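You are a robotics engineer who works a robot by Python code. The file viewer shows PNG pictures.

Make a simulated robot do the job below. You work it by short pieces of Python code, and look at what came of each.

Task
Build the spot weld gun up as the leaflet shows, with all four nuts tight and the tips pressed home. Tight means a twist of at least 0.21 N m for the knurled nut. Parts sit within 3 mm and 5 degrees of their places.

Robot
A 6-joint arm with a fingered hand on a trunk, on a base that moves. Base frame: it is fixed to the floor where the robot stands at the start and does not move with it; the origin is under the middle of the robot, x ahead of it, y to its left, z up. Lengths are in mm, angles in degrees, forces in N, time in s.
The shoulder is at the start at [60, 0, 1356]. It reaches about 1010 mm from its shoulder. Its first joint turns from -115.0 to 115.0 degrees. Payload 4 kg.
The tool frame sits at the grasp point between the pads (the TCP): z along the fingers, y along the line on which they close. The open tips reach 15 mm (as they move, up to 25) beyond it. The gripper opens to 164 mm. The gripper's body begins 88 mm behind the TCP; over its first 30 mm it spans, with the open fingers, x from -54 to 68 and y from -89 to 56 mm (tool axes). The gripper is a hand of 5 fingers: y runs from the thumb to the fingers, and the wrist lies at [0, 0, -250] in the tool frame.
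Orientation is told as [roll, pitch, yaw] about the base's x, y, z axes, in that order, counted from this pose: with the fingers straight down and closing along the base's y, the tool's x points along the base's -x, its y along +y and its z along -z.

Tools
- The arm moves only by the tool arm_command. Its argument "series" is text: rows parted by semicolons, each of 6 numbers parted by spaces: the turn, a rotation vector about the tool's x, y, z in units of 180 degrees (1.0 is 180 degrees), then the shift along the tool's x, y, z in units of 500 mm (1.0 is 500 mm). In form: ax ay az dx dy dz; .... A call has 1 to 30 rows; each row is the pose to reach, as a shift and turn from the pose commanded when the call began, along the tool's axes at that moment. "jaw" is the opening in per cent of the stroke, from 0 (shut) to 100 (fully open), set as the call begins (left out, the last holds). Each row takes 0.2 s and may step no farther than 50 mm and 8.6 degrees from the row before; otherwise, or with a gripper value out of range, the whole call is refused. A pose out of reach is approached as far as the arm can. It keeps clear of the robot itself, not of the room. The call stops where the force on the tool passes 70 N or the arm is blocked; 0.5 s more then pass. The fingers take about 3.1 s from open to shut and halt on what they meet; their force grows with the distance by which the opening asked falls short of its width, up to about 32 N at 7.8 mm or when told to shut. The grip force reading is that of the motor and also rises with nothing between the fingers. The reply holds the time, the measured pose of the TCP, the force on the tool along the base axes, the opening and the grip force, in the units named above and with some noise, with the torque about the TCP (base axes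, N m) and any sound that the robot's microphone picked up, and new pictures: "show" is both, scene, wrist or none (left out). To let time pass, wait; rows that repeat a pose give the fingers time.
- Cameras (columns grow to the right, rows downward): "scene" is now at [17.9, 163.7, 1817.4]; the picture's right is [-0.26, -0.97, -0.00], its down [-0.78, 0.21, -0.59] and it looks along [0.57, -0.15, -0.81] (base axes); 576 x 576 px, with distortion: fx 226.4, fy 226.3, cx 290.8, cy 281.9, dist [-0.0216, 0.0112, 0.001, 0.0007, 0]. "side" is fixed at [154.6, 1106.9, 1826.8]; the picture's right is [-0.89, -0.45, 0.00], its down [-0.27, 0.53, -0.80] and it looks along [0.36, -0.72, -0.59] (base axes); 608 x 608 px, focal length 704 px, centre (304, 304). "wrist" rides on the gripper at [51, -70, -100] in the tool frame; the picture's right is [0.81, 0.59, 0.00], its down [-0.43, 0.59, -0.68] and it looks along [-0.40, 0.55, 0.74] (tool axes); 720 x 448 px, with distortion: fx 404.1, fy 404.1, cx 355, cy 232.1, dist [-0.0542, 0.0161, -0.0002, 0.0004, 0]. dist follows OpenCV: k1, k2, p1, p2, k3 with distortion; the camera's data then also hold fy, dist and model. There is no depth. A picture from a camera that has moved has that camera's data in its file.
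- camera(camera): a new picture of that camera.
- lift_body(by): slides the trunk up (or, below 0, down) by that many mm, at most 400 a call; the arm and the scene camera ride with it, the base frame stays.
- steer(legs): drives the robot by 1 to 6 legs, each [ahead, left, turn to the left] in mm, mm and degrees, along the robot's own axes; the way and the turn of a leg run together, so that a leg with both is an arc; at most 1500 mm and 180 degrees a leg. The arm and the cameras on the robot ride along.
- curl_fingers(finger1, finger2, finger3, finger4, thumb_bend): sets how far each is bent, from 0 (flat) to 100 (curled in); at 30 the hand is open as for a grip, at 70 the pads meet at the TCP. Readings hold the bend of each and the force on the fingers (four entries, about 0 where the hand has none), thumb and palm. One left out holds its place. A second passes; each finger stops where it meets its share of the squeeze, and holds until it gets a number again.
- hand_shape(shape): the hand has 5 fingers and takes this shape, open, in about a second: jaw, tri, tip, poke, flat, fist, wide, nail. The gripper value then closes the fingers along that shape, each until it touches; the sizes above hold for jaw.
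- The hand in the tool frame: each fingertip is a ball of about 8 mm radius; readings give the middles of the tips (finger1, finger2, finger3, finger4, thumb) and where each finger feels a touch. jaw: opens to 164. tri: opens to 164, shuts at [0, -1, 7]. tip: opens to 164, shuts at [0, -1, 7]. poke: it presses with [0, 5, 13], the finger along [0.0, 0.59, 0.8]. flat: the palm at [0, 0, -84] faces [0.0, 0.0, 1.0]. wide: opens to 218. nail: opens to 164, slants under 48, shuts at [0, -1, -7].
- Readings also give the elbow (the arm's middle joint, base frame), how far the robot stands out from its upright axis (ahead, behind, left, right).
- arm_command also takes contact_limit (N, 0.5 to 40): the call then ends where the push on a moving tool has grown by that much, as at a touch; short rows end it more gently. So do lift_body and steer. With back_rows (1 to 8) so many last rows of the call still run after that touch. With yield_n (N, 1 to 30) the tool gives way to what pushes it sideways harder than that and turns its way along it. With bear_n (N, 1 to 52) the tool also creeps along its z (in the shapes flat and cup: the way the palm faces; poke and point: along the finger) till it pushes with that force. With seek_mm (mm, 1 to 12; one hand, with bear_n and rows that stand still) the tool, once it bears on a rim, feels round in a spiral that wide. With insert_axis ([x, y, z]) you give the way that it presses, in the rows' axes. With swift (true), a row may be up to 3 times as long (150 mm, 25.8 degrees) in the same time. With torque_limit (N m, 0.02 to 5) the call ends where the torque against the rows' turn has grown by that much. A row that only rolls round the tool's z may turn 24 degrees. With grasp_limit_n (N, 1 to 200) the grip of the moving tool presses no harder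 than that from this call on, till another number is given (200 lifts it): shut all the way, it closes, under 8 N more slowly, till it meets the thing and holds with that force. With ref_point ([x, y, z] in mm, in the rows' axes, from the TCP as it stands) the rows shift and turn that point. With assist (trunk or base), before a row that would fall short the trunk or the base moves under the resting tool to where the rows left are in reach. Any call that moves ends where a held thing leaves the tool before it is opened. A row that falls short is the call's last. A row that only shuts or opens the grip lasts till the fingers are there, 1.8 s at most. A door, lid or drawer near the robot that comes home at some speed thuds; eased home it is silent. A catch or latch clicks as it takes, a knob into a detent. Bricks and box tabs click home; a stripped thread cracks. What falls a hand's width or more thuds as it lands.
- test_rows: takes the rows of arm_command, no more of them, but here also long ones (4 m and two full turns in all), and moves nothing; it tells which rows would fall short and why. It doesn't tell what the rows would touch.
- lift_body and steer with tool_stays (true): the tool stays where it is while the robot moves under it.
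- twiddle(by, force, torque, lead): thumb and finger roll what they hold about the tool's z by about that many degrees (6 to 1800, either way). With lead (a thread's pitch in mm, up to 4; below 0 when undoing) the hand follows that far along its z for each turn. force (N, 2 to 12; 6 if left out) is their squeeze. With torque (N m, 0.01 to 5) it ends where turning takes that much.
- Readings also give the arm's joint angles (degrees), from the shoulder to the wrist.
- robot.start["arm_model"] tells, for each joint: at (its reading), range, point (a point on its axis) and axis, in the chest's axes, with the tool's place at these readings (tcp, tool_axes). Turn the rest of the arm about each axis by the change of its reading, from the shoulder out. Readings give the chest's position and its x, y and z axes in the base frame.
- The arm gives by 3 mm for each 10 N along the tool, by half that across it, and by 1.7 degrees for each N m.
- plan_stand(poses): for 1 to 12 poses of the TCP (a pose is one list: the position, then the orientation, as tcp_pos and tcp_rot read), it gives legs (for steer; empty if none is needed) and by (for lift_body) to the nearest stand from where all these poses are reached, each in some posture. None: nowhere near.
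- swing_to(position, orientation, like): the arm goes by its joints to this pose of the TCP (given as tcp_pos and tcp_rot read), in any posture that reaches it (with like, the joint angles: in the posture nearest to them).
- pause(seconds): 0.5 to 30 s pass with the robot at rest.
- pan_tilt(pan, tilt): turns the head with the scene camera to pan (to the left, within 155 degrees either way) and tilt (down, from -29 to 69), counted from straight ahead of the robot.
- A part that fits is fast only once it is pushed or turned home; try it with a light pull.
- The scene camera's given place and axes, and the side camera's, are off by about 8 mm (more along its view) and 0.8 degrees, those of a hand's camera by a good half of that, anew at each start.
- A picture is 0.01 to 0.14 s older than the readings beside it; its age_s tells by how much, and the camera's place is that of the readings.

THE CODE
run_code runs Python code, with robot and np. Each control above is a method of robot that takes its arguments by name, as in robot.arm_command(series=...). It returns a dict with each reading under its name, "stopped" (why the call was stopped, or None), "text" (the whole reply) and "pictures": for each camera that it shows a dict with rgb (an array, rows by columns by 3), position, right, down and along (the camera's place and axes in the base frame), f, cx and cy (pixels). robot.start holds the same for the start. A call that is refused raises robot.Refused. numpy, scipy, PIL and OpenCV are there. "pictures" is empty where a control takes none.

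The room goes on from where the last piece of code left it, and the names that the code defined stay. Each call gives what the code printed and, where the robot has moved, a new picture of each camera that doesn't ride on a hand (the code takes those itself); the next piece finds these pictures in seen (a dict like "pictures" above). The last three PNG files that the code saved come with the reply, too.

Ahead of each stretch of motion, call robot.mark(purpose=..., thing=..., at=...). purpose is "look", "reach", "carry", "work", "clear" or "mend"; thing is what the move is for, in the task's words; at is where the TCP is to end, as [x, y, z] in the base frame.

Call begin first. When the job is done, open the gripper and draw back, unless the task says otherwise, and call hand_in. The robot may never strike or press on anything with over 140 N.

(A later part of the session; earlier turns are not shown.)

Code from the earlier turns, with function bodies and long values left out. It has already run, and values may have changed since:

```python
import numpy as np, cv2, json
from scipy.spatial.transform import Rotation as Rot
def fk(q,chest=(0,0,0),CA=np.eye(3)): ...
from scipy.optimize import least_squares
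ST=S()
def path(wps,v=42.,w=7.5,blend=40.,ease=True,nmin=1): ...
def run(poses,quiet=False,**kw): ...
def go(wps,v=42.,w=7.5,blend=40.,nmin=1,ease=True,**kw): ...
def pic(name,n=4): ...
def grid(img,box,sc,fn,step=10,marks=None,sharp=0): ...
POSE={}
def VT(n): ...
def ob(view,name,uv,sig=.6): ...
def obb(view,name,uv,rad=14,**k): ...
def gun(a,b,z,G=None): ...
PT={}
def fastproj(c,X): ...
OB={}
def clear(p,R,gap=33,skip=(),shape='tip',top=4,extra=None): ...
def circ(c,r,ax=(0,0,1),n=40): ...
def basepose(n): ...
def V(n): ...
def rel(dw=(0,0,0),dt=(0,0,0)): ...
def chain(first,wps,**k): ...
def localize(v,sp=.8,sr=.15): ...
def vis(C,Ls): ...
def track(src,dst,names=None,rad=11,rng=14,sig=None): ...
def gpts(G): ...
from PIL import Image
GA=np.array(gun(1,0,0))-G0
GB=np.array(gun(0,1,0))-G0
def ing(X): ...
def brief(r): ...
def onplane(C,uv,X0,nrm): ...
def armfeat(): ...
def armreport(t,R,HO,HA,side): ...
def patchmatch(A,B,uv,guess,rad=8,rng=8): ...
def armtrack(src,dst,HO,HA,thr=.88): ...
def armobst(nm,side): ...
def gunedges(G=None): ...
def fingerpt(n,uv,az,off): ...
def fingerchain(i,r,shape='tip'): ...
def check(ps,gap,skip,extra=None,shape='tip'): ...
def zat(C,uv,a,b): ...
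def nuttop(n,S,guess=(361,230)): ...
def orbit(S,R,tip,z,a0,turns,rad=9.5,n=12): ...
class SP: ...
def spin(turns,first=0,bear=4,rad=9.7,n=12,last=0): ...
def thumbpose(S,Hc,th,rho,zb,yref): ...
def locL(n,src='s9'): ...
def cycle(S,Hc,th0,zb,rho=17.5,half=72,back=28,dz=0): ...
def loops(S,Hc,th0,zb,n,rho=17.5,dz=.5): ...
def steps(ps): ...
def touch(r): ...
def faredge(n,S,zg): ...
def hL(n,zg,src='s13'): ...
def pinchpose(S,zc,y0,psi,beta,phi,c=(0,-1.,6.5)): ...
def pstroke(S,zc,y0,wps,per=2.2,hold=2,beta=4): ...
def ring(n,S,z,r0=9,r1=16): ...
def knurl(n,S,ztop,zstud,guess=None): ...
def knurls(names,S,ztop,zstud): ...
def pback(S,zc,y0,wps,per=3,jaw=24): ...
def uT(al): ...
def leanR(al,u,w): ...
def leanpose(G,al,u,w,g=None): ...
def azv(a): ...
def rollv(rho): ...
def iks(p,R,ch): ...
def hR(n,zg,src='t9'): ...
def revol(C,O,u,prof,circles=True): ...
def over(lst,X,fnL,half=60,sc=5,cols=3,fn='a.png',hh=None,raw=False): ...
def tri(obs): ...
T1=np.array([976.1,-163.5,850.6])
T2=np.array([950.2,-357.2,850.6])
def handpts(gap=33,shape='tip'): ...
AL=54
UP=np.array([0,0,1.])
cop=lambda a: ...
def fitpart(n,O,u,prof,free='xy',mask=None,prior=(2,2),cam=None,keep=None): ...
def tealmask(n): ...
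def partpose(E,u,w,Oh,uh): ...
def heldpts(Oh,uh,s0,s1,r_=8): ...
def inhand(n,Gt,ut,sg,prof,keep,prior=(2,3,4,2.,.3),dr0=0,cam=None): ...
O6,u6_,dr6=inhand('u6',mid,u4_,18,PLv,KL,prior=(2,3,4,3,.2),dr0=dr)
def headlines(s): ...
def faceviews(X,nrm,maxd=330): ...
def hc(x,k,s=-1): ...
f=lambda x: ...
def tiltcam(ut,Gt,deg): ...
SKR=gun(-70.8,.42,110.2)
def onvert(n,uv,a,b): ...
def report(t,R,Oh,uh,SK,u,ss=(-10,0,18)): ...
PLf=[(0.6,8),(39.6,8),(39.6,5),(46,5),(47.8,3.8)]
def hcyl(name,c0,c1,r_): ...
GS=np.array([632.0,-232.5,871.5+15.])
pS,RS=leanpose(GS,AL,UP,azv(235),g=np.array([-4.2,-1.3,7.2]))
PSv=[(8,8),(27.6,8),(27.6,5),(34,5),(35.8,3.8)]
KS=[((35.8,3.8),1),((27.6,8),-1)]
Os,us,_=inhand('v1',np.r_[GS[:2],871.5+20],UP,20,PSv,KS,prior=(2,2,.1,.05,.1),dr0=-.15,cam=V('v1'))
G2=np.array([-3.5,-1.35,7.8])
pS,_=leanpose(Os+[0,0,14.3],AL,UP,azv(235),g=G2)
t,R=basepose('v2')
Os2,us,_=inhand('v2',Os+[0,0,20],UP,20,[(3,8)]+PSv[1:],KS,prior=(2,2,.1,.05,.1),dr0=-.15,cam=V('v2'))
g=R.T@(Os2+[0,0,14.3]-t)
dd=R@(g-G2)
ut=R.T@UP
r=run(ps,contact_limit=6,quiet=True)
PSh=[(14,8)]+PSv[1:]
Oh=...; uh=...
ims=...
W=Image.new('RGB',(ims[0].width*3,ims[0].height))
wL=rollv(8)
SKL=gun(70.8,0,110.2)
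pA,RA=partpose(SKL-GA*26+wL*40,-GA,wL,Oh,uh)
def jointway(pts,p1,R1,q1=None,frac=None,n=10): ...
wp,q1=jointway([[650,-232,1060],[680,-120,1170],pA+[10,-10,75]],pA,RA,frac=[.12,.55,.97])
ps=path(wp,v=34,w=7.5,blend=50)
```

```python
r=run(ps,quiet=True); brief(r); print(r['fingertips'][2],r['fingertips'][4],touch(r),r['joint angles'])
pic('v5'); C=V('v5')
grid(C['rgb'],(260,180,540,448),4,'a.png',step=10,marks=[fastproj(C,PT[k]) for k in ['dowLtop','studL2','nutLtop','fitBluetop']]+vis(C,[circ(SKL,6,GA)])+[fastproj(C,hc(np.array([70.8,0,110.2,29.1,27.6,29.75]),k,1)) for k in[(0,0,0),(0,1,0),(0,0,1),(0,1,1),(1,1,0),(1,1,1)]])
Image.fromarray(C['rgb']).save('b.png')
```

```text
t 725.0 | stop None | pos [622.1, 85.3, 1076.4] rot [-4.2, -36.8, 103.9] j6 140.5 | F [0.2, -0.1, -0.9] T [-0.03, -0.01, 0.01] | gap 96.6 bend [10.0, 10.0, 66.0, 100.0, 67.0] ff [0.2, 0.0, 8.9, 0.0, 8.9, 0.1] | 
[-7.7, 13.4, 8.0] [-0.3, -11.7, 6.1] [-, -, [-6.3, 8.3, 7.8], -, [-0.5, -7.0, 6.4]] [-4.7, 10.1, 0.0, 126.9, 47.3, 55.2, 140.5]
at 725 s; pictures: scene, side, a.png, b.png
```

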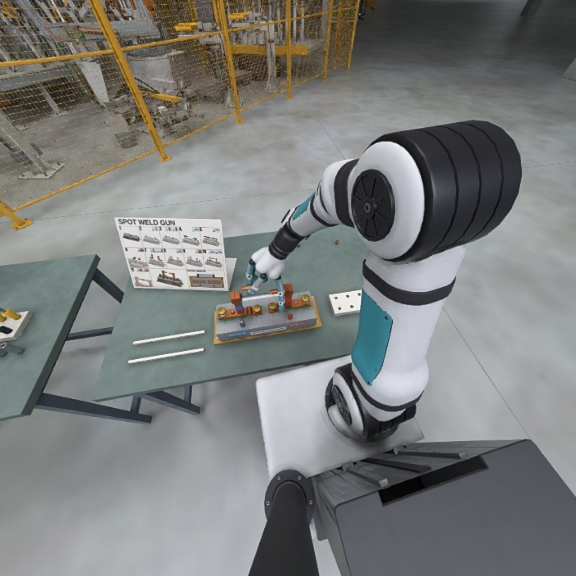

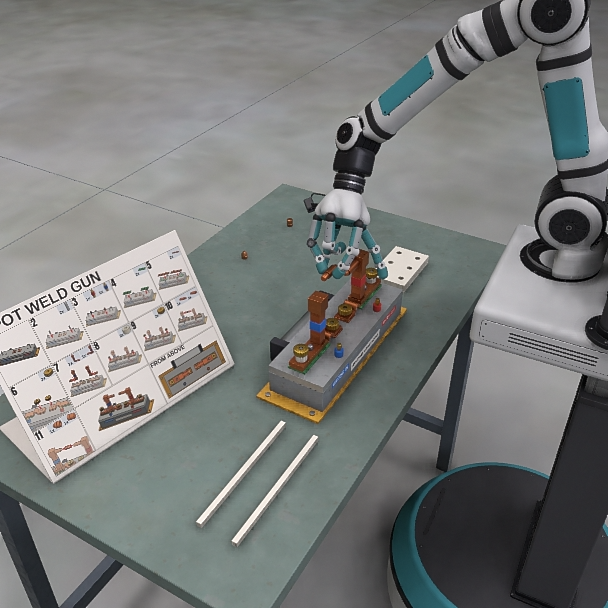

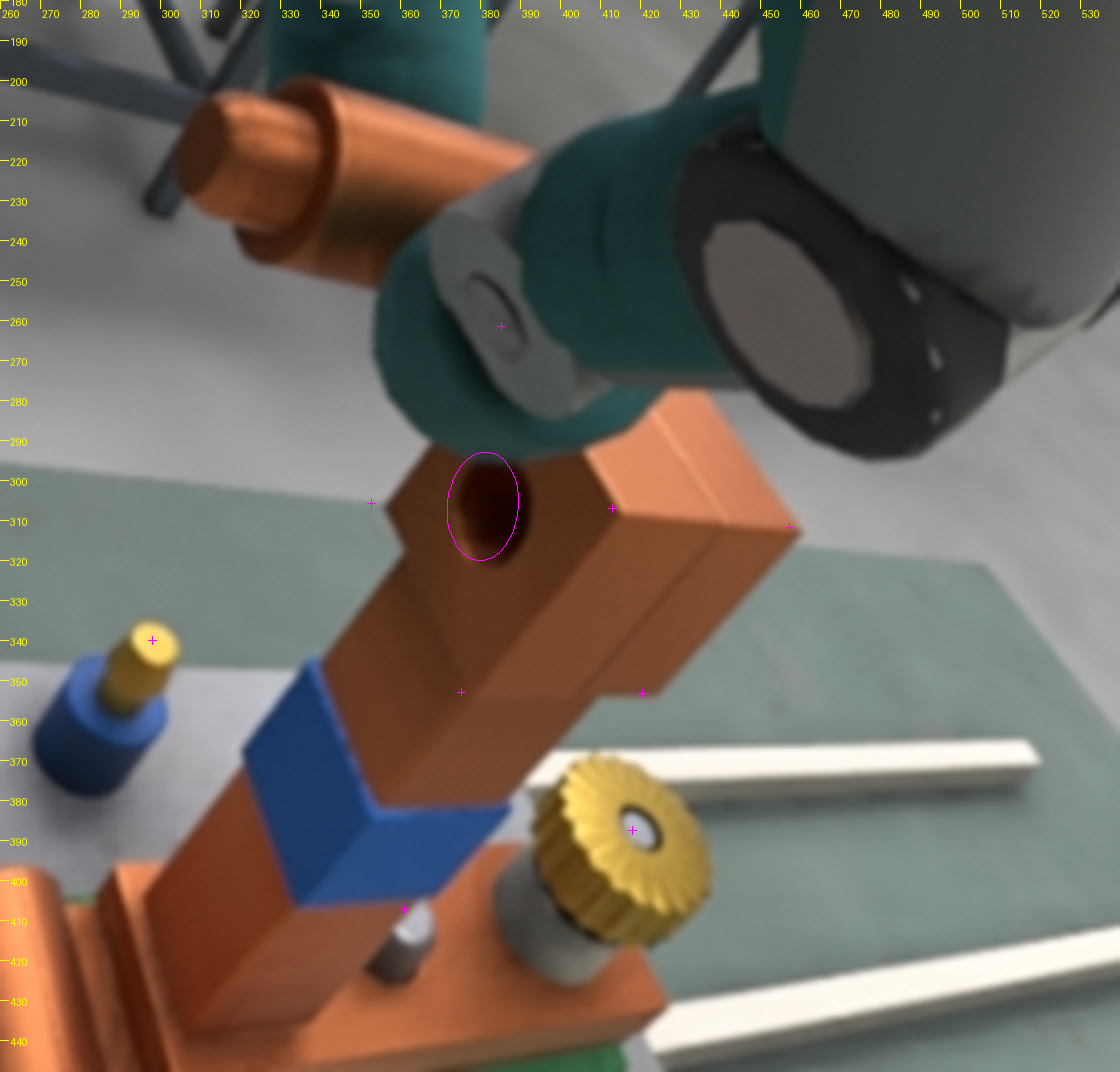

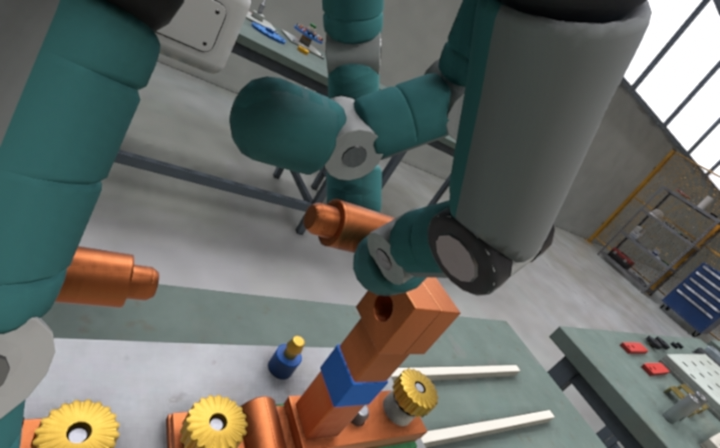

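```python
obb('v5','studL2',(419.6,387.3),rad=9,dark=False,ch=(0,0,1)); obb('v5','fitBluetop',(298.5,340.5),rad=9,dark=False,ch=(1,1,-1)); ob('v5','dowLtop',(363,409.5),.9)
PT['studiL2']=np.r_[PT['studiL'][:2],945.3]; PT['studiR2']=np.r_[PT['studiR'][:2],945.3]
ob('v5','nutLtop',(218,422.5),1.0); ob('v5','nutRtop',(80,432),1.2)
t,R=localize('v5'); print(t-ST.p)
picksL=[('v5',(0,0,0),(356,307)),('v5',(0,1,0),(377.5,354)),('v5',(0,1,1),(415.5,308.3)),('v5',(1,1,0),(424,353.7)),('v5',(1,1,1),(460.3,313)),
       ('s12',(1,1,0),(268.7,60.7)),('s12',(1,0,0),(333.7,30.7)),('s12',(0,1,0),(207.7,25))]
x0=np.array([70.8,0,110.2,29.1,27.6,29.75])
f=lambda x:np.r_[np.concatenate([(fastproj(V(n),hc(x,k,1))[0]-uv)/.7 for n,k,uv in picksL]),(x-x0)/np.array([2,2,2,.7,.7,.7])]
s=least_squares(f,x0); HLx=s.x; print(s.x,(s.fun[:16]*.7).round(1))
C=V('v5'); X=onplane(C,(383.5,307.6),gun(HLx[0],0,0),GA); print('socket',ing(X)-ing(gun(0,0,0)))
SK=gun(HLx[0],HLx[1],HLx[2])
O5,u5_,_=inhand('v5',G2,uh,14.3,PSh,KS,prior=(2,3,4,.05,.1),dr0=-.15); print(O5+u5_*14.3,u5_,np.degrees(np.arccos(u5_@uh)))
grid(C['rgb'],(340,270,470,370),9,'a.png',step=10,marks=[fastproj(C,hc(HLx,k,1)) for n,k,uv in picksL[:5]]+vis(C,[circ(SK,6,GA)]))
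Ct=VT('v5'); grid(Ct['rgb'],(280,170,440,290),6,'b.png',step=20,marks=vis(Ct,revol(Ct,O5,u5_,[(-10,5.5),(1,6),(1,8)]+PSh)))
over(['v5'],SKR+GA*35,lambda C:revol(C,SKR+GA*.5,GA,PLf),half=70,hh=45,sc=6,fn='c.png')
```

```text
v5 studL2 [419.5  387.59] [5.4 9. ] [-0.1   0.29]
v5 fitBluetop [298.74 341.09] [ 8.9 11.9] [0.24 0.59]
v5 corr [-0.24 -0.13 -0.24 -0.07  0.17  0.01] res {'studL2': [-0.2, 0.4], 'fitBluetop': [0.3, -0.4], 'dowLtop': [-0.8, -1.4], 'nutLtop': [0.4, 0.2], 'nutRtop': [-0.3, 1.7]}
  pose [ 621.76   84.53 1076.27] [ -3.99 -36.76 103.82]
[ 0.05  1.54 -0.51]
[ 71.27   0.52 110.24  30.64  26.46  28.99] [-0.2  0.4  0.3 -1.4 -0.9 -0.5  1.  -0.6  0.5 -0.3  0.1 -1.8 -0.1 -2.  -0.9  5.5]
socket [ 71.27   0.84 110.6 ]
edges 75 / 92 median|e| 0.33 x [-0.35  1.97 -0.61  0.01  0.04] sd [0.11 0.07 0.34 0.05 0.04]
[-2.24 -0.68  6.4 ] [ 0.76  0.26 -0.6 ] 0.6087287384072003
at 725 s; pictures: a.png, b.png, c.png
```

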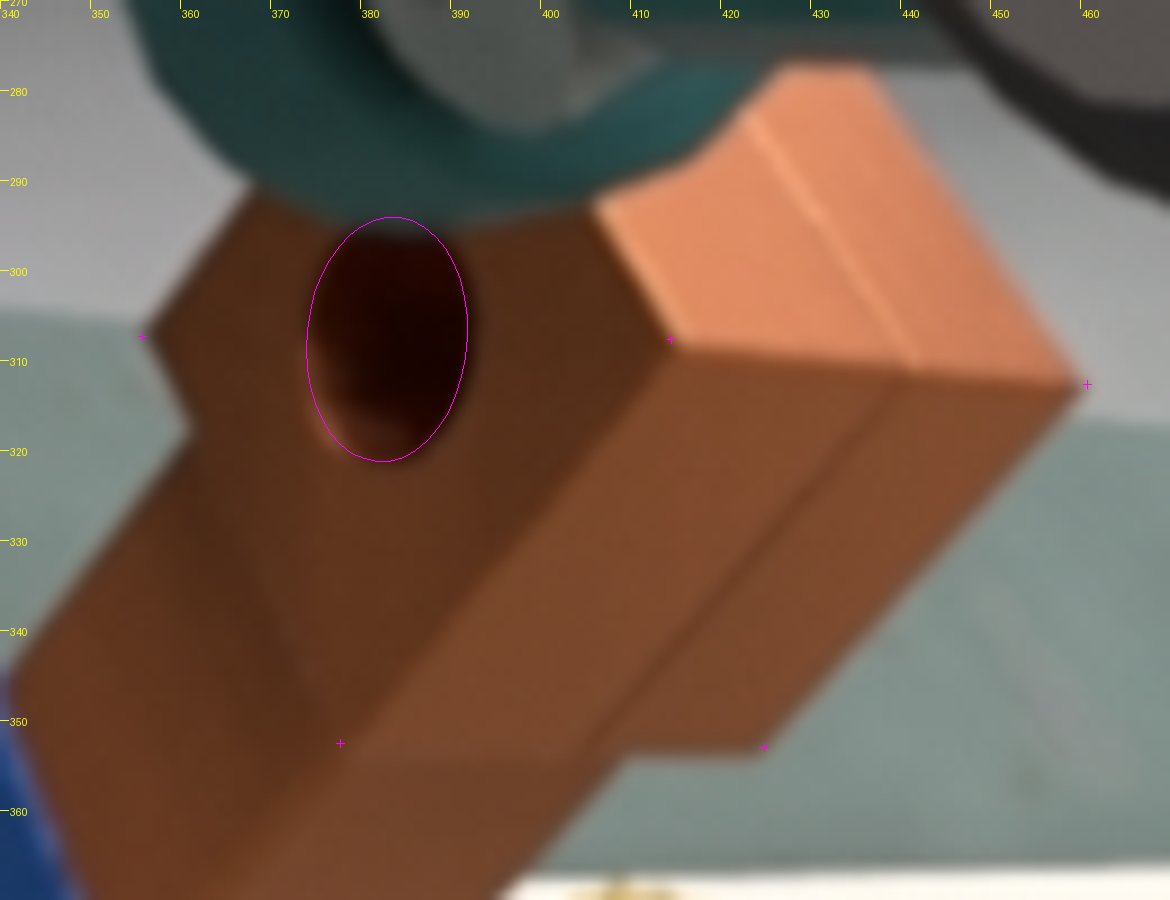

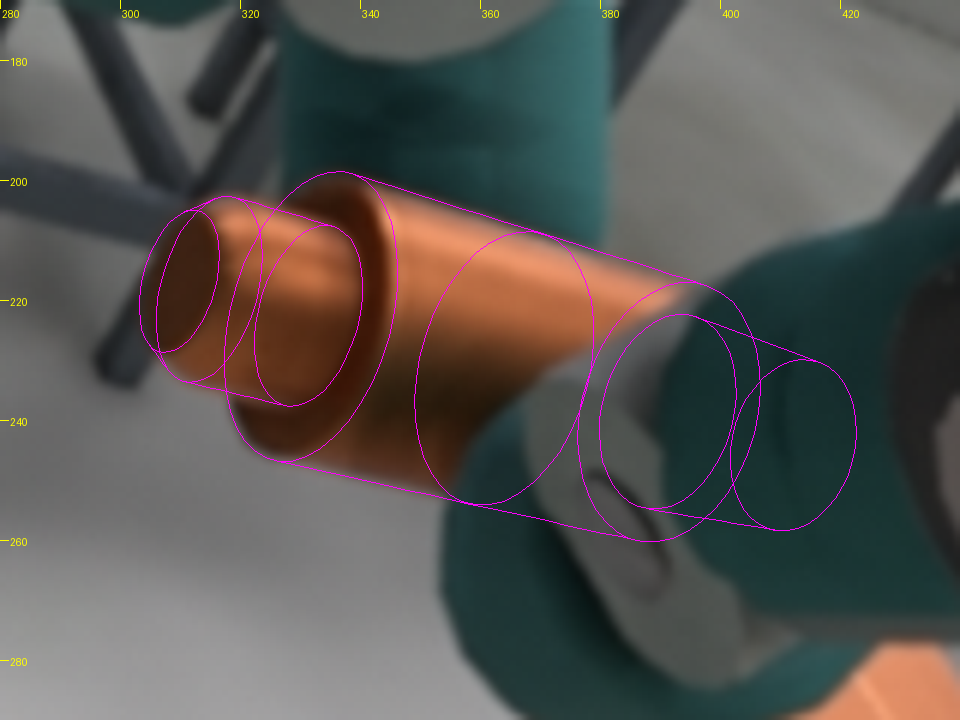

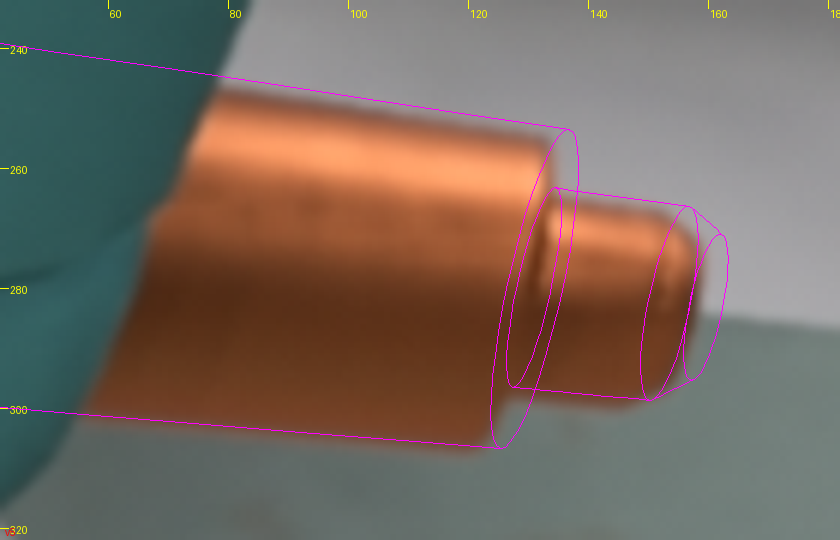

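```python
picksL=picksL[:7]
f=lambda x:np.r_[np.concatenate([(fastproj(V(n),hc(x,k,1))[0]-uv)/.7 for n,k,uv in picksL]),(x-x0)/np.array([2,2,2,.5,.5,.5])]
s=least_squares(f,x0); HLx=s.x; print(s.x,(s.fun[:14]*.7).round(1))
X=onplane(V('v5'),(383.4,307.7),gun(HLx[0],0,0),GA); print('socket',ing(X)-ing(gun(0,0,0))); SKL=(X+gun(HLx[0],HLx[1],HLx[2]))/2
for nm,uv,a,b in[('bandL1',(338,344.3),74.6,-10.5),('bandL2',(353.8,382),74.6,11.5),('bandL3',(387.5,381.3),96.6,11.5),('bandL4',(334,406.5),74.6,11.5),('bandL5',(320.5,367.5),74.6,-10.5)]:
    PT[nm]=onvert('v5',uv,a,b); ob('v5',nm,uv,.5); print(nm,ing(PT[nm])-ing(gun(0,0,0)))
PT['hL001']=hc(HLx,(0,0,1),1)
ST.p=POSE['v5'][0].copy()
pB,RB=partpose(SKL-GA*15.5,-GA,wL,O5,u5_)
ps=path([(pB-GA*6+wL*8,RB),(pB,RB)],v=10,w=2,blend=10)
c,ok=check(ps,12,(),extra=heldpts(O5,u5_,-10,36),shape='two'); assert c>2
r=run(ps,quiet=True,contact_limit=3); brief(r)
pic('v6'); track('v5','v6',rad=7,rng=8); t,R=localize('v6'); print(t-ST.p); C=V('v6')
O6,u6_,_=inhand('v6',G2,u5_,14.3,PSh,KS,prior=(2,3,4,.05,.1),dr0=-.15); report(t,R,O6,u6_,SKL,-GA)
grid(C['rgb'],(240,130,560,448),3.4,'a.png',step=20,marks=[fastproj(C,PT[k]) for k in PT if k[:5] in('bandL','hL001','studL','dowLt','fitBl')])
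```

```text
[ 71.98   0.2  109.79  29.52  27.12  29.61] [-0.3  0.6  0.6 -0.3  0.1 -0.2 -0.5  0.4 -0.2 -0.1 -0.3  0.3  0.5 -0.6]
socket [ 71.98   0.25 109.97]
bandL1 [ 74.58 -10.52  70.85]
bandL2 [74.61 11.52 70.94]
bandL3 [96.67 11.62 70.4 ]
bandL4 [74.72 11.67 51.06]
bandL5 [ 74.57 -10.53  51.67]
6 rows [(2.0, 'aLhead', 'held', 5), (12.1, 'aLpost', 'held', 5), (16.4, 'shankR', 'f4', 5), (22.3, 'aRhead', 'f2', 4), (47.0, 'aRpost', 'f1', 0)] | ik True min [ -6.  11.   0. 127.  48.  51. 135.] max [ -5.  15.   0. 128.  52.  55. 140.]
Traceback (most recent call last):
  File "code283", line 12, in <module>
    c,ok=check(ps,12,(),extra=heldpts(O5,u5_,-10,36),shape='two'); assert c>2
                                                                          ^^^
AssertionError
at 725 s; pictures: none, as the robot has not moved
```

```python
SKL=gun(71.5,.6,110.3)
pB,RB=partpose(SKL-GA*16.5,-GA,wL,O5,u5_)
ps=path([(pB-GA*6+wL*8,RB),(pB,RB)],v=10,w=2,blend=10)
c,ok=check(ps,12,(),extra=heldpts(O5,u5_,-10,36),shape='two'); assert c>2
r=run(ps,quiet=True,contact_limit=3); brief(r)
pic('v6'); track('v5','v6',rad=7,rng=8); t,R=localize('v6'); print(t-ST.p); C=V('v6')
O6,u6_,_=inhand('v6',G2,u5_,14.3,PSh,KS,prior=(2,3,4,.05,.1),dr0=-.15); report(t,R,O6,u6_,SKL,-GA)
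grid(C['rgb'],(240,130,560,448),3.4,'a.png',step=20,marks=[fastproj(C,PT[k]) for k in PT if k[:5] in('bandL','hL001','studL','dowLt','fitBl')])
```

```text
6 rows [(3.5, 'aLhead', 'held', 5), (13.4, 'aLpost', 'held', 5), (16.0, 'shankR', 'f4', 5), (21.5, 'aRhead', 'f2', 4), (47.0, 'aRpost', 'f1', 0)] | ik True min [ -6.  11.   0. 127.  48.  51. 135.] max [ -5.  15.   0. 128.  52.  55. 140.]
t 727.1 | stop None | pos [618.3, 91.6, 1036.1] rot [-4.3, -37.4, 104.6] j6 134.4 | F [-0.4, 0.4, -0.6] T [0.01, -0.01, 0.0] | gap 96.6 bend [10.0, 10.0, 66.0, 100.0, 67.0] ff [0.0, 0.0, 8.9, 0.1, 8.9, 0.0] | 
lost bandL1 0.76
lost bandL3 0.81
v6 corr [-0.48  0.42  0.43 -0.09  0.05 -0.03] res {'studL2': [-0.1, 0.4], 'fitBluetop': [0.1, -0.1], 'dowLtop': [-1.0, -0.8], 'nutLtop': [0.6, -0.2], 'nutRtop': [-0.2, 0.9], 'bandL2': [-0.0, -0.2], 'bandL4': [0.0, 0.0], 'bandL5': [0.2, -0.4]}
  pose [ 617.49   91.96 1035.78] [ -4.24 -37.22 104.53]
[-0.05 -2.08 -1.16]
edges 70 / 92 median|e| 0.32 x [-0.34  1.84 -0.01  0.    0.09] sd [0.12 0.07 0.38 0.05 0.04]
  s -10 along 8.46  b -0.07  z -1.30
  s 0 along 18.46  b -0.02  z -1.26
  s 18 along 36.46  b 0.06  z -1.18
at 727 s; pictures: scene, side, a.png
```

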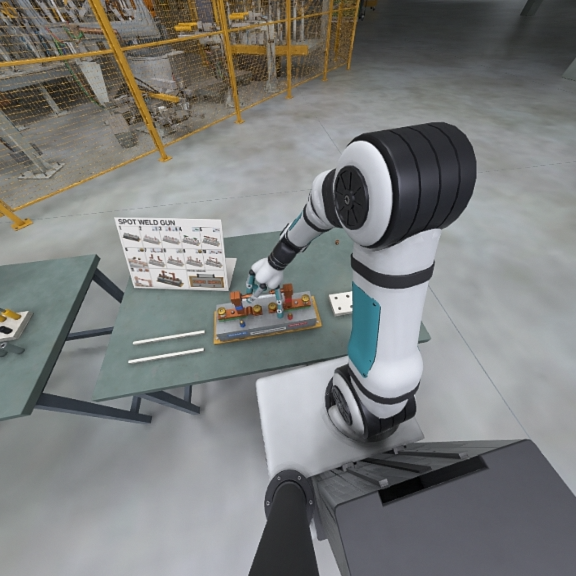

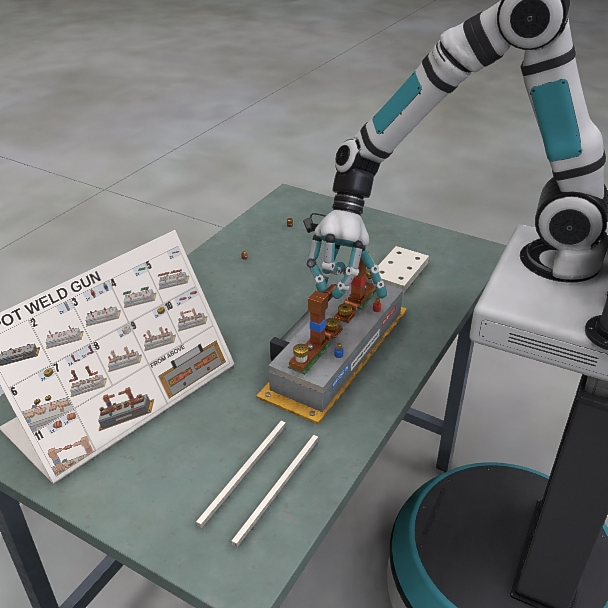

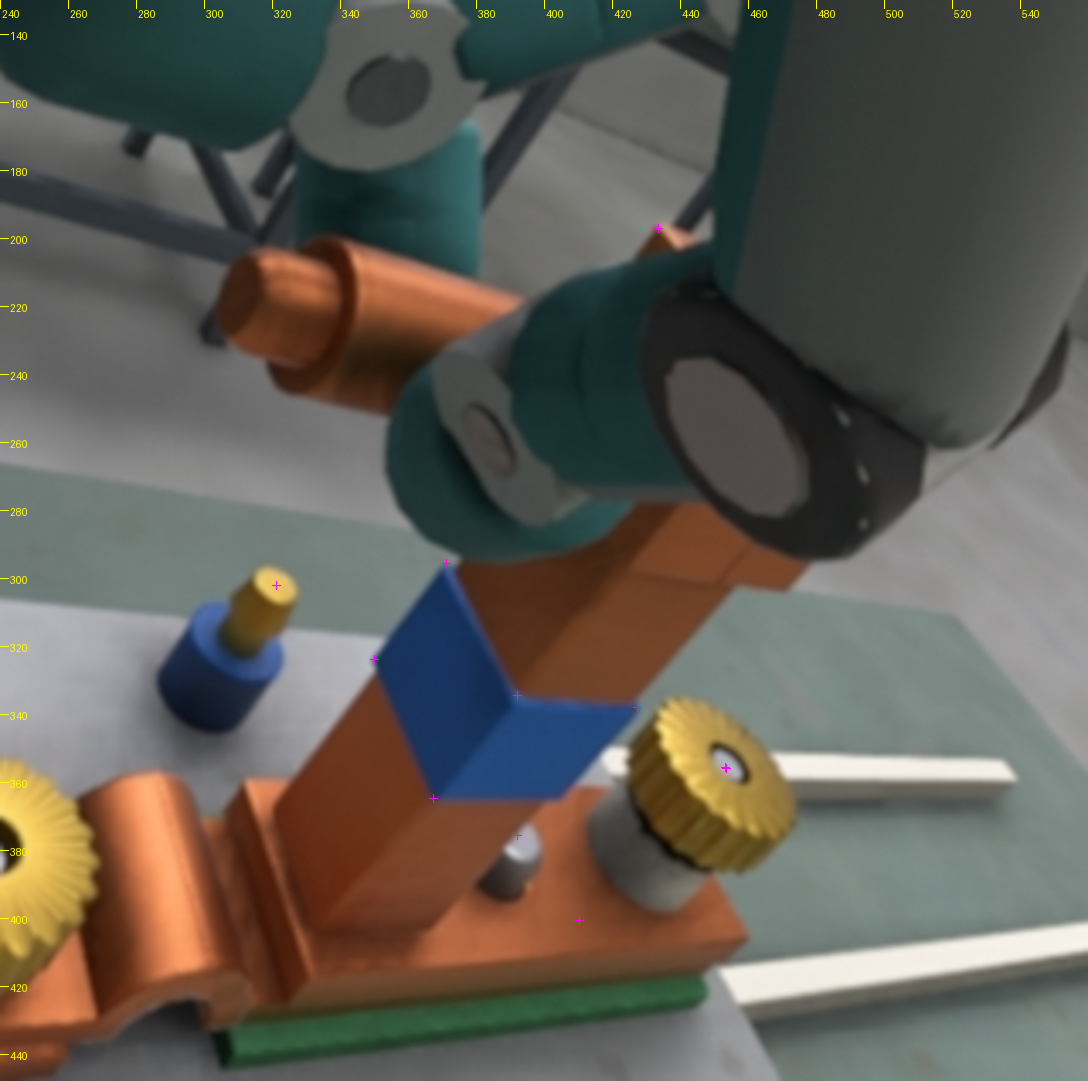

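```python
robot.mark(purpose='work',thing='short shank',at=(t+GA*19).tolist())
cor=UP*1.6
ps=chain(path([(rel(dw=cor+GA*4),RB)],v=1.6,ease=False),[(rel(dw=cor+GA*21),RB)],v=1.2,ease=False)
r=run(ps,contact_limit=3.5,quiet=True); brief(r); print(r['fingertips'][2],r['fingertips'][4],touch(r))
pic('v7'); track('v6','v7',rad=8,rng=8); t,R=localize('v7')
O7,u7_,_=inhand('v7',G2,u5_,14.3,PSh,KS,prior=(2,3,4,.05,.1),dr0=-.15); report(t,R,O7,u7_,SKL,-GA)
C=V('v7'); grid(C['rgb'],(240,130,560,400),3.4,'a.png',step=20)
```

```text
t 728.9 | stop stopped in row 6: the force on the tool changed by as much as was asked; the commanded pose now lies on the row's line, as far along as the tool got | pos [618.7, 98.4, 1036.9] rot [-4.3, -37.4, 104.5] j6 135.0 | F [1.2, -1.8, -0.5] T [-0.03, -0.03, 0.0] | gap 96.6 bend [10.0, 10.0, 66.0, 100.0, 67.0] ff [0.0, 0.0, 9.2, 0.1, 10.0, 0.1] | 
[-7.1, 13.4, 7.6] [-0.3, -11.7, 6.1] [-, -, [-5.6, 8.3, 8.3], -, [-0.4, -6.5, 6.8]]
v7 corr [-0.18 -0.48  0.37 -0.09  0.02 -0.02] res {'studL2': [-0.0, 0.3], 'fitBluetop': [0.0, -0.1], 'dowLtop': [-1.1, -0.5], 'nutLtop': [0.5, -0.3], 'nutRtop': [-0.6, 1.1], 'bandL2': [-0.0, -0.4], 'bandL4': [0.1, 0.0], 'bandL5': [0.0, -0.1]}
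  pose [ 617.58   96.73 1036.86] [ -4.3  -37.25 104.44]
edges 71 / 92 median|e| 0.43 x [-0.42  2.59  0.86  0.    0.07] sd [0.16 0.07 0.47 0.05 0.04]
  s -10 along 4.46  b -0.39  z 0.16
  s 0 along 14.45  b -0.29  z 0.06
  s 18 along 32.45  b -0.11  z -0.11
at 729 s; pictures: scene, side, a.png
```

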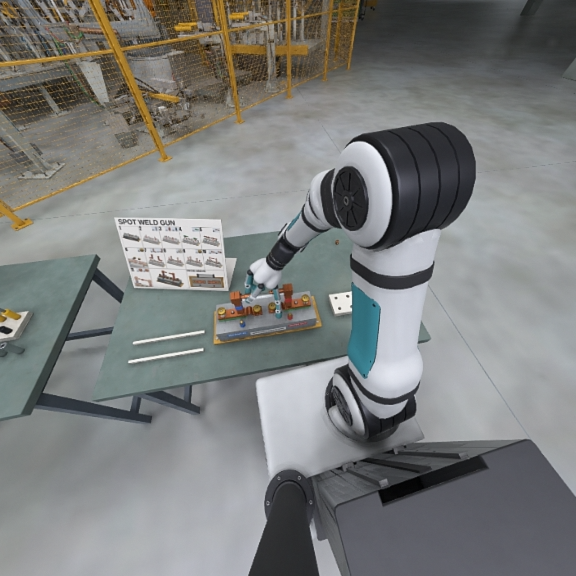

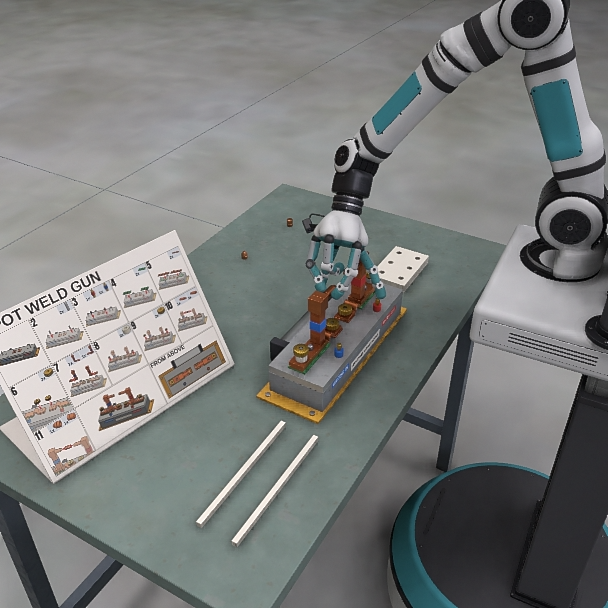

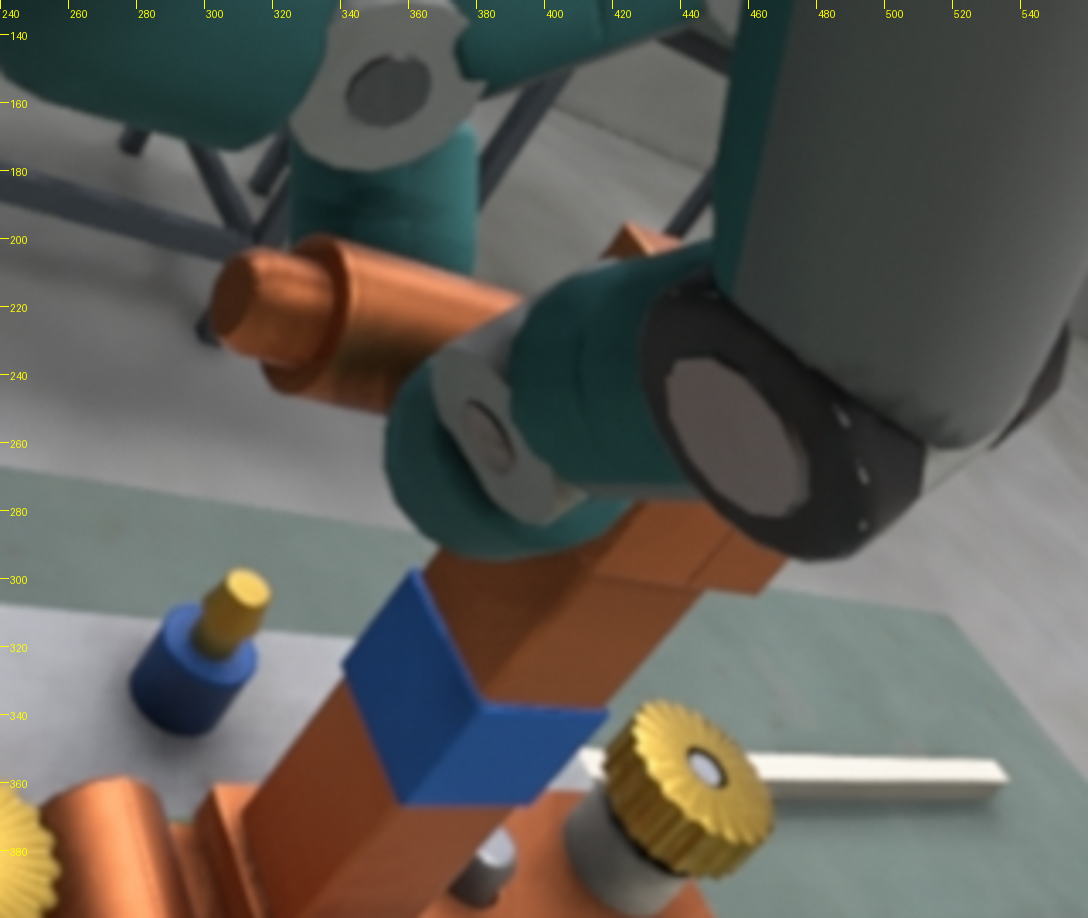

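```python
cor=GB*1.0+UP*.4
ps=[(rel(dw=cor*.6-GA*.5),RB),(rel(dw=cor-GA*.3),RB)]; ps=chain(ps,[(rel(dw=cor+GA*17),RB)],v=1.1,ease=False)
r=run(ps,contact_limit=4.5,quiet=True); brief(r); print(r['fingertips'][2],r['fingertips'][4],touch(r))
pic('v8'); track('v7','v8',rad=8,rng=8); t,R=localize('v8')
O8,u8_,_=inhand('v8',G2,u5_,14.3,PSh,KS,prior=(2,3,4,.05,.1),dr0=-.15); report(t,R,O8,u8_,SKL,-GA)
C=V('v8'); grid(C['rgb'],(240,130,560,400),3.4,'a.png',step=20)
```

```text
t 733.1 | stop stopped in row 18: the force on the tool changed by as much as was asked; the commanded pose now lies on the row's line, as far along as the tool got | pos [619.4, 111.5, 1037.9] rot [-4.3, -37.2, 103.9] j6 136.7 | F [0.6, -2.4, -1.0] T [-0.02, 0.04, -0.02] | gap 96.7 bend [10.0, 10.0, 66.0, 100.0, 67.0] ff [0.0, 0.0, 9.6, 0.0, 9.8, 0.1] | snap
[-7.4, 14.2, 8.2] [-0.3, -11.7, 6.1] [-, -, [-4.6, 7.5, 8.1], -, [-0.9, -6.6, 6.4]]
lost nutRtop 0.84
v8 corr [-0.09 -0.32  0.07 -0.    0.13 -0.13] res {'studL2': [0.1, 0.1], 'fitBluetop': [0.1, -0.4], 'dowLtop': [-0.3, 0.5], 'nutLtop': [0.7, -0.2], 'bandL2': [-0.2, -0.0], 'bandL4': [-0.1, 0.2], 'bandL5': [-0.2, 0.1]}
  pose [ 619.44  110.36 1037.99] [ -4.16 -37.2  103.73]
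edges 29 / 92 median|e| 0.29 x [-0.5   0.95  0.68 -0.   -0.07] sd [0.13 0.37 0.57 0.05 0.05]
  s -10 along -10.91  b 0.99  z 1.27
  s 0 along -0.91  b 0.96  z 1.21
  s 18 along 17.09  b 0.92  z 1.12
at 733 s; pictures: scene, side, a.png
```

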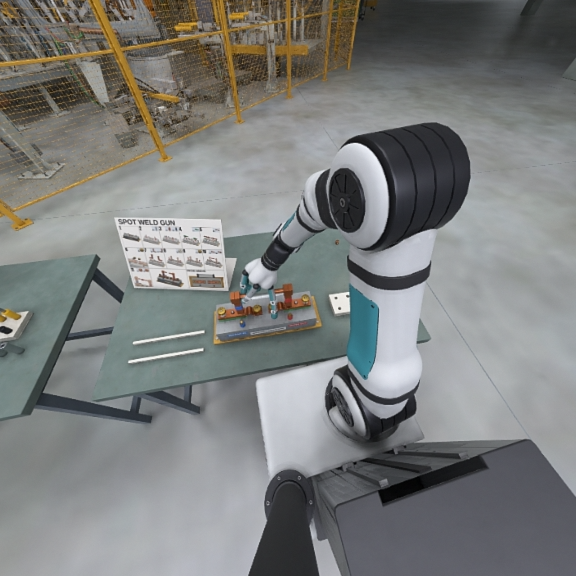

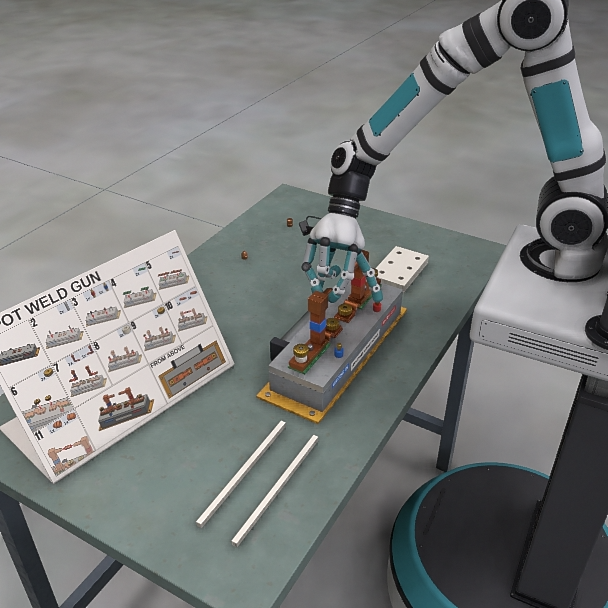

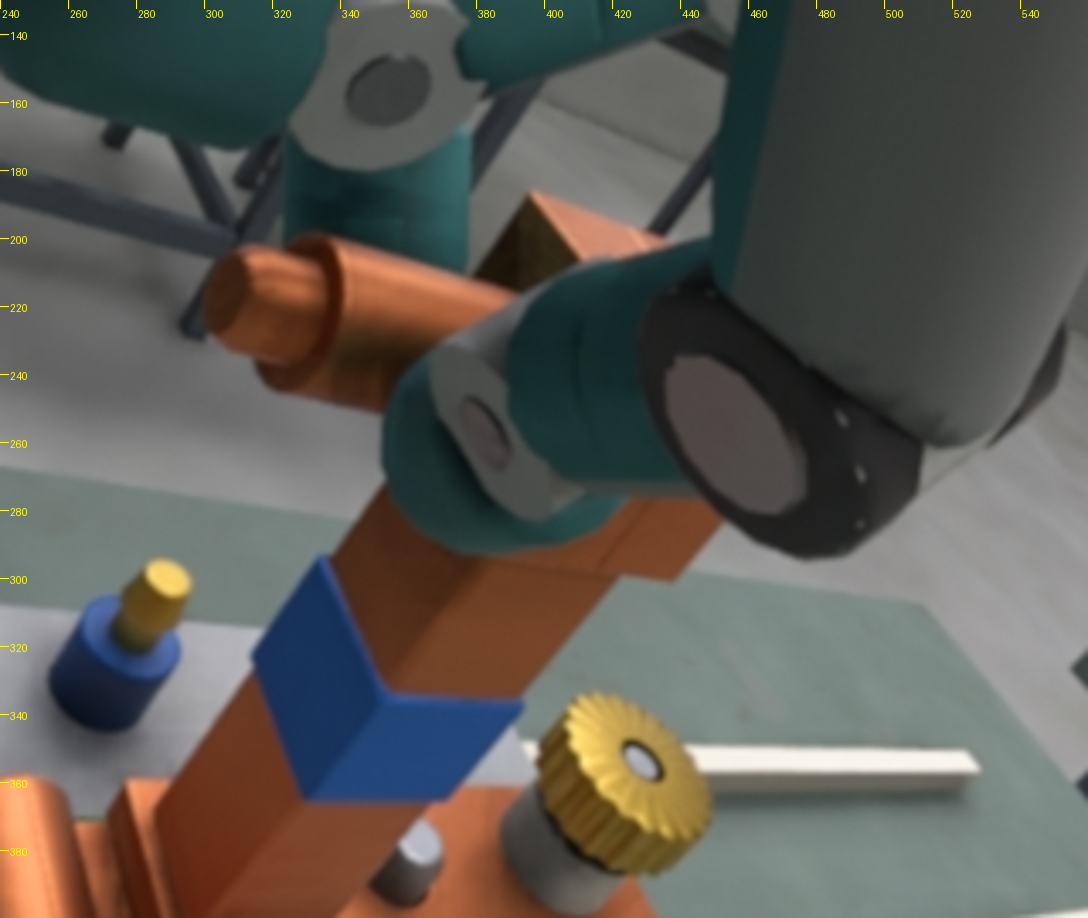

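```python
p_=ST.p.copy(); R_=ST.R.copy()
r=run([(p_+GA*2,R_)]*3,quiet=True); brief(r); print('push',np.array(r['mean force'])@-GA)
r=run([(p_-GA*1,R_)]+[(p_-GA*4.2,R_)]*3,quiet=True); brief(r); f_=np.array(r['mean force'])@-GA; print('pull',f_)
assert f_<-2
robot.mark(purpose='clear',thing='short shank',at=(ST.p+wL*60).tolist())
r=robot.curl_fingers(finger3=61,thumb_bend=61); ST.r=r; brief(r); print(r['fingertips'][2],r['fingertips'][4])
pic('v9')
r=go([(rel(dw=wL*45-GA*4),R_)],v=14,quiet=True); brief(r)
pic('v10')
for n in('v9','v10'): track('v8' if n=='v9' else 'v5',n,rad=8,rng=10); localize(n)
PSf=[(0.,8),(27.6,8),(27.6,5),(34,5),(35.8,3.8)]
over(['v9','v10'],SKL-GA*15,lambda C:revol(C,SKL,-GA,PSf),half=100,hh=70,sc=3.5,cols=2)
over(['v9','v10'],SKL-GA*15,None,half=100,hh=70,sc=3.5,cols=2,fn='b.png',raw=True)
```

```text
t 733.8 | stop None | pos [621.2, 112.2, 1037.5] rot [-4.1, -37.2, 103.8] j6 136.9 | F [-0.29, -4.88, -0.59] T [0.01, 0.02, 0.0] | gap 96.7 bend [10.0, 10.0, 66.0, 100.0, 67.0] ff [0.1, 0.0, 10.1, 0.0, 9.7, 0.0] | 
push 4.888602510580327
t 734.7 | stop None | pos [619.5, 110.6, 1038.2] rot [-4.3, -37.3, 104.0] j6 136.3 | F [0.83, 2.15, -0.4] T [0.01, 0.0, 0.01] | gap 96.6 bend [10.0, 10.0, 66.0, 100.0, 67.0] ff [0.0, 0.1, 8.7, 0.0, 9.7, 0.0] | 
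pull -2.19428712765274
t 735.8 | stop None | pos [618.3, 108.2, 1038.0] rot [-4.2, -37.2, 103.9] j6 136.4 | F [0.47, 0.79, -0.07] T [0.01, 0.02, 0.01] | gap 94.9 bend [10.0, 10.0, 61.0, 100.0, 61.0] ff [0.1, 0.1, 0.0, 0.0, 0.0, 0.0] | 
[-15.2, 21.6, 7.2] [0.0, -27.1, 6.7]
t 737.4 | stop None | pos [625.0, 104.1, 1082.9] rot [-4.3, -37.2, 103.9] j6 142.6 | F [0.0, 0.0, -0.1] T [0.0, -0.04, 0.01] | gap 94.9 bend [10.0, 10.0, 61.0, 100.0, 61.0] ff [0.0, 0.0, 0.1, 0.0, 0.0, 0.0] | 
v9 corr [-0.66 -0.21  0.67  0.03  0.12 -0.1 ] res {'studL2': [0.1, 0.1], 'fitBluetop': [0.0, -0.3], 'dowLtop': [-0.4, 0.0], 'nutLtop': [0.9, -0.5], 'bandL2': [-0.2, -0.3], 'bandL4': [-0.1, 0.2], 'bandL5': [-0.3, 0.5]}
  pose [ 618.44  107.95 1038.02] [ -4.13 -37.24 103.78]
lost nutRtop 0.62
lost bandL3 0.82
v10 corr [-0.09 -1.45 -0.48 -0.02  0.23 -0.09] res {'studL2': [-0.0, 0.2], 'fitBluetop': [0.3, -0.8], 'dowLtop': [0.5, -0.7], 'nutLtop': [-0.0, 0.6], 'bandL1': [-0.4, 0.3], 'bandL2': [-0.2, 0.1], 'bandL4': [-0.0, 0.2], 'bandL5': [-0.1, 0.1]}
  pose [ 624.53  102.1  1082.86] [ -3.99 -37.26 103.64]
at 737 s; pictures: scene, side, a.png, b.png
```

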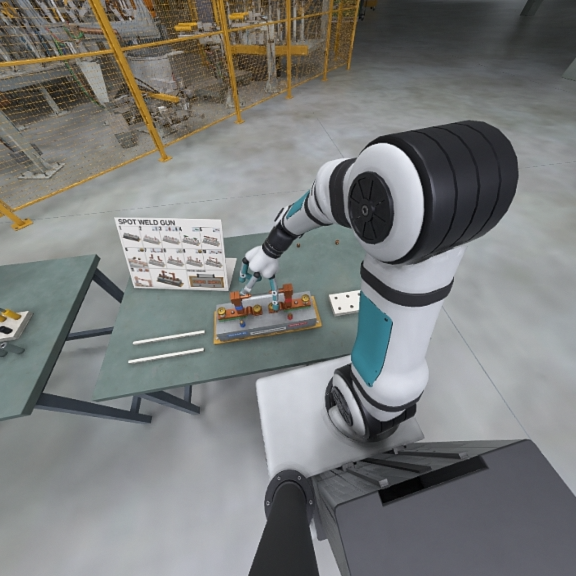

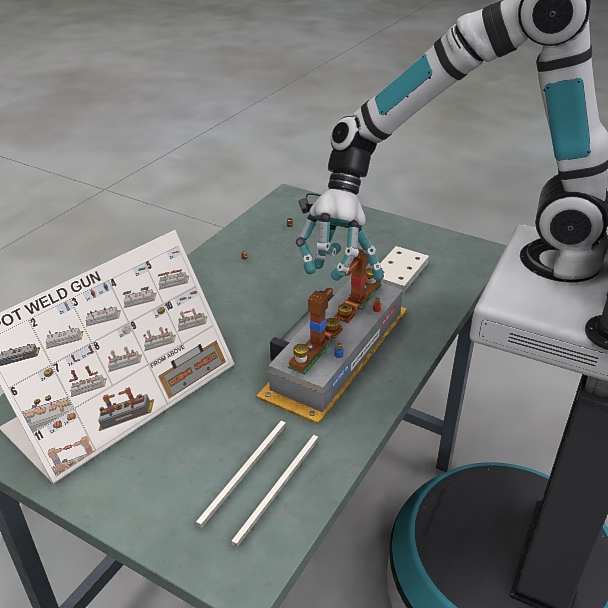

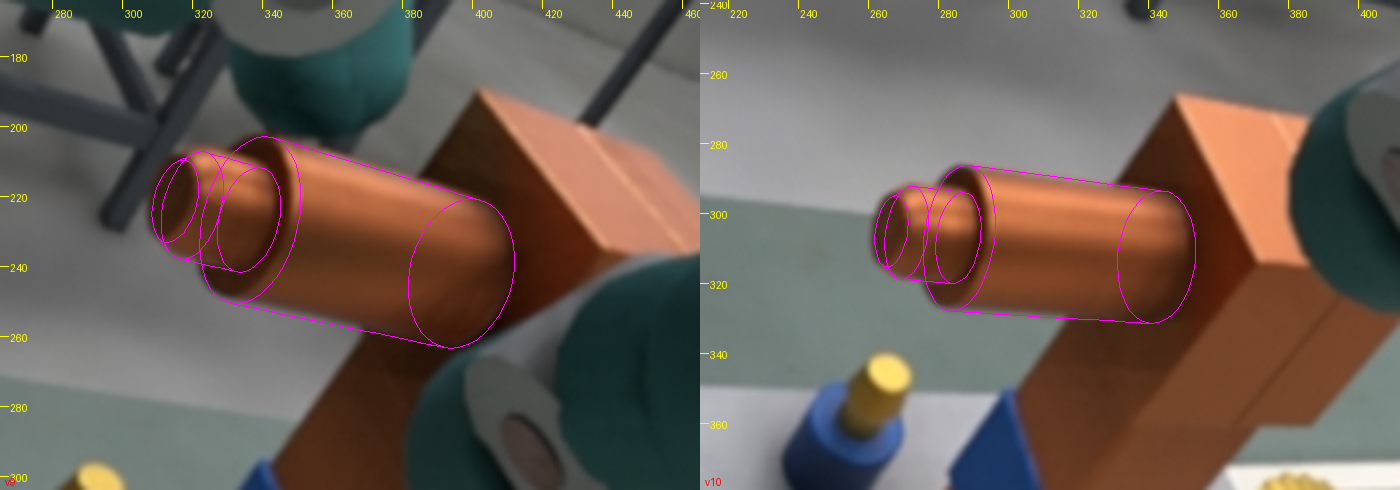

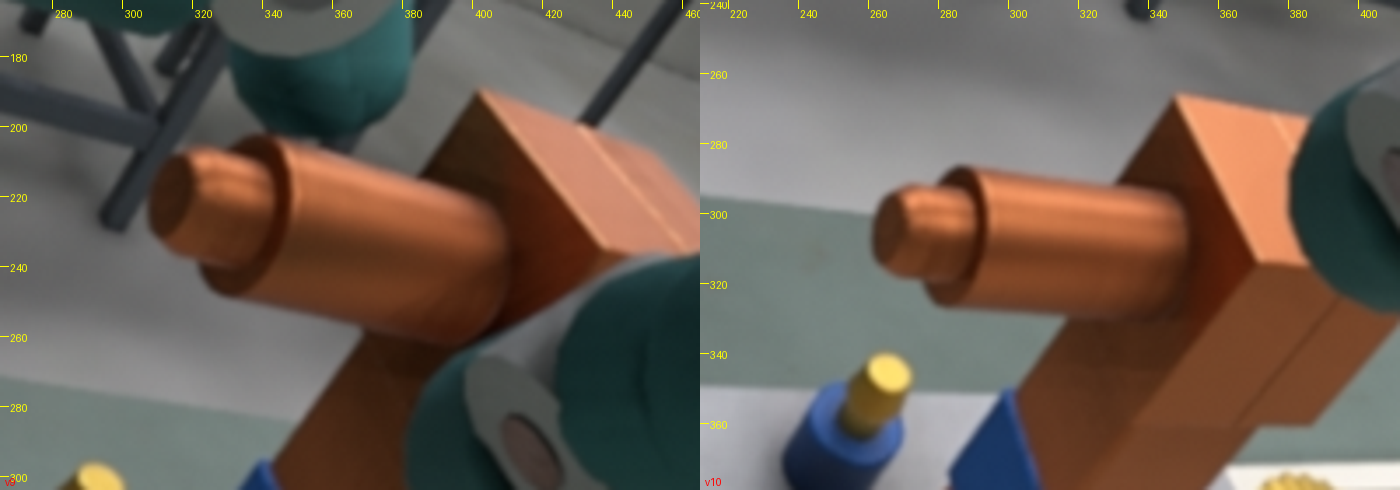

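```python
hcyl('shankL',SKL,SKL-GA*36,8)
ST.p=POSE['v10'][0].copy(); ch=np.array(ST.r['chest position'])
for nm,T in(('pointed',T1),('flat',T2)):
    for a in(165,180,195,210,225):
        p,R=leanpose(T+[0,0,9],52,UP,azv(a),g=G2); b=iks(p,R,ch); print(nm,a,round(b[0]),b[1].round(),clear(p,R,25,('tip1',) if nm[0]=='p' else('tip2',),'two',top=3))
H,nm=handpts(25,'two'); p,R=leanpose(T1+[0,0,9],52,UP,azv(210),g=G2); Z=(H[:,:3]@R.T+p)[:,2]-H[:,3]-850.6
print({k:round(min(z for z,n in zip(Z,nm) if n==k),1) for k in set(nm)})
```

```text
pointed 165 10 [   1.   58.    0.   94. -154.   25. -123.] [(-1.7, 'table', 'f3'), (92.0, 'aircyl', 'body'), (104.6, 'gun', 'body')]
pointed 180 -3 [   7.   58.    0.   94.  167.   25. -100.] [(-1.7, 'table', 'f3'), (105.2, 'gun', 'body'), (117.4, 'aircyl', 'body')]
pointed 195 33 [ 12.  59.   0.  91. 131.  28. -79.] [(-1.7, 'table', 'f3'), (113.6, 'tip2', 'f3'), (130.1, 'gun', 'body')]
pointed 210 46 [ 16.  62.   0.  84. 101.  35. -64.] [(-1.7, 'table', 'f3'), (103.8, 'tip2', 'f3'), (158.5, 'holder', 'body')]
pointed 225 35 [ 19.  68.   0.  72.  79.  46. -54.] [(-1.7, 'table', 'f3'), (88.9, 'tip2', 'palm'), (167.4, 'aircyl', 'cam')]
flat 165 -2 [ 22.  59.   0.  91. 166.  23. -99.] [(-1.7, 'table', 'f3'), (116.8, 'tip1', 'cam'), (130.5, 'holder', 'body')]
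flat 180 36 [ 27.  61.   0.  87. 128.  27. -76.] [(-1.7, 'table', 'f3'), (128.3, 'holder', 'body'), (133.0, 'tip1', 'f1')]
flat 195 46 [ 31.  64.   0.  80.  98.  35. -60.] [(-1.7, 'table', 'f3'), (123.1, 'tip1', 'f1'), (139.3, 'holder', 'body')]
flat 210 35 [ 34.  70.   0.  68.  77.  46. -51.] [(-1.7, 'table', 'f3'), (120.4, 'tip1', 'f1'), (168.4, 'holder', 'body')]
flat 225 20 [ 35.  79.   0.  49.  63.  61. -45.] [(-1.7, 'table', 'f3'), (125.4, 'tip1', 'f1'), (184.5, 'holder', 'cam')]
{'palm': np.float64(35.6), 'body': np.float64(49.9), 'th': np.float64(-1.5), 'f3': np.float64(-1.8), 'cam': np.float64(85.0), 'f2': np.float64(84.4), 'f4': np.float64(6.5), 'f1': np.float64(84.4)}
at 737 s; pictures: none, as the robot has not moved
```

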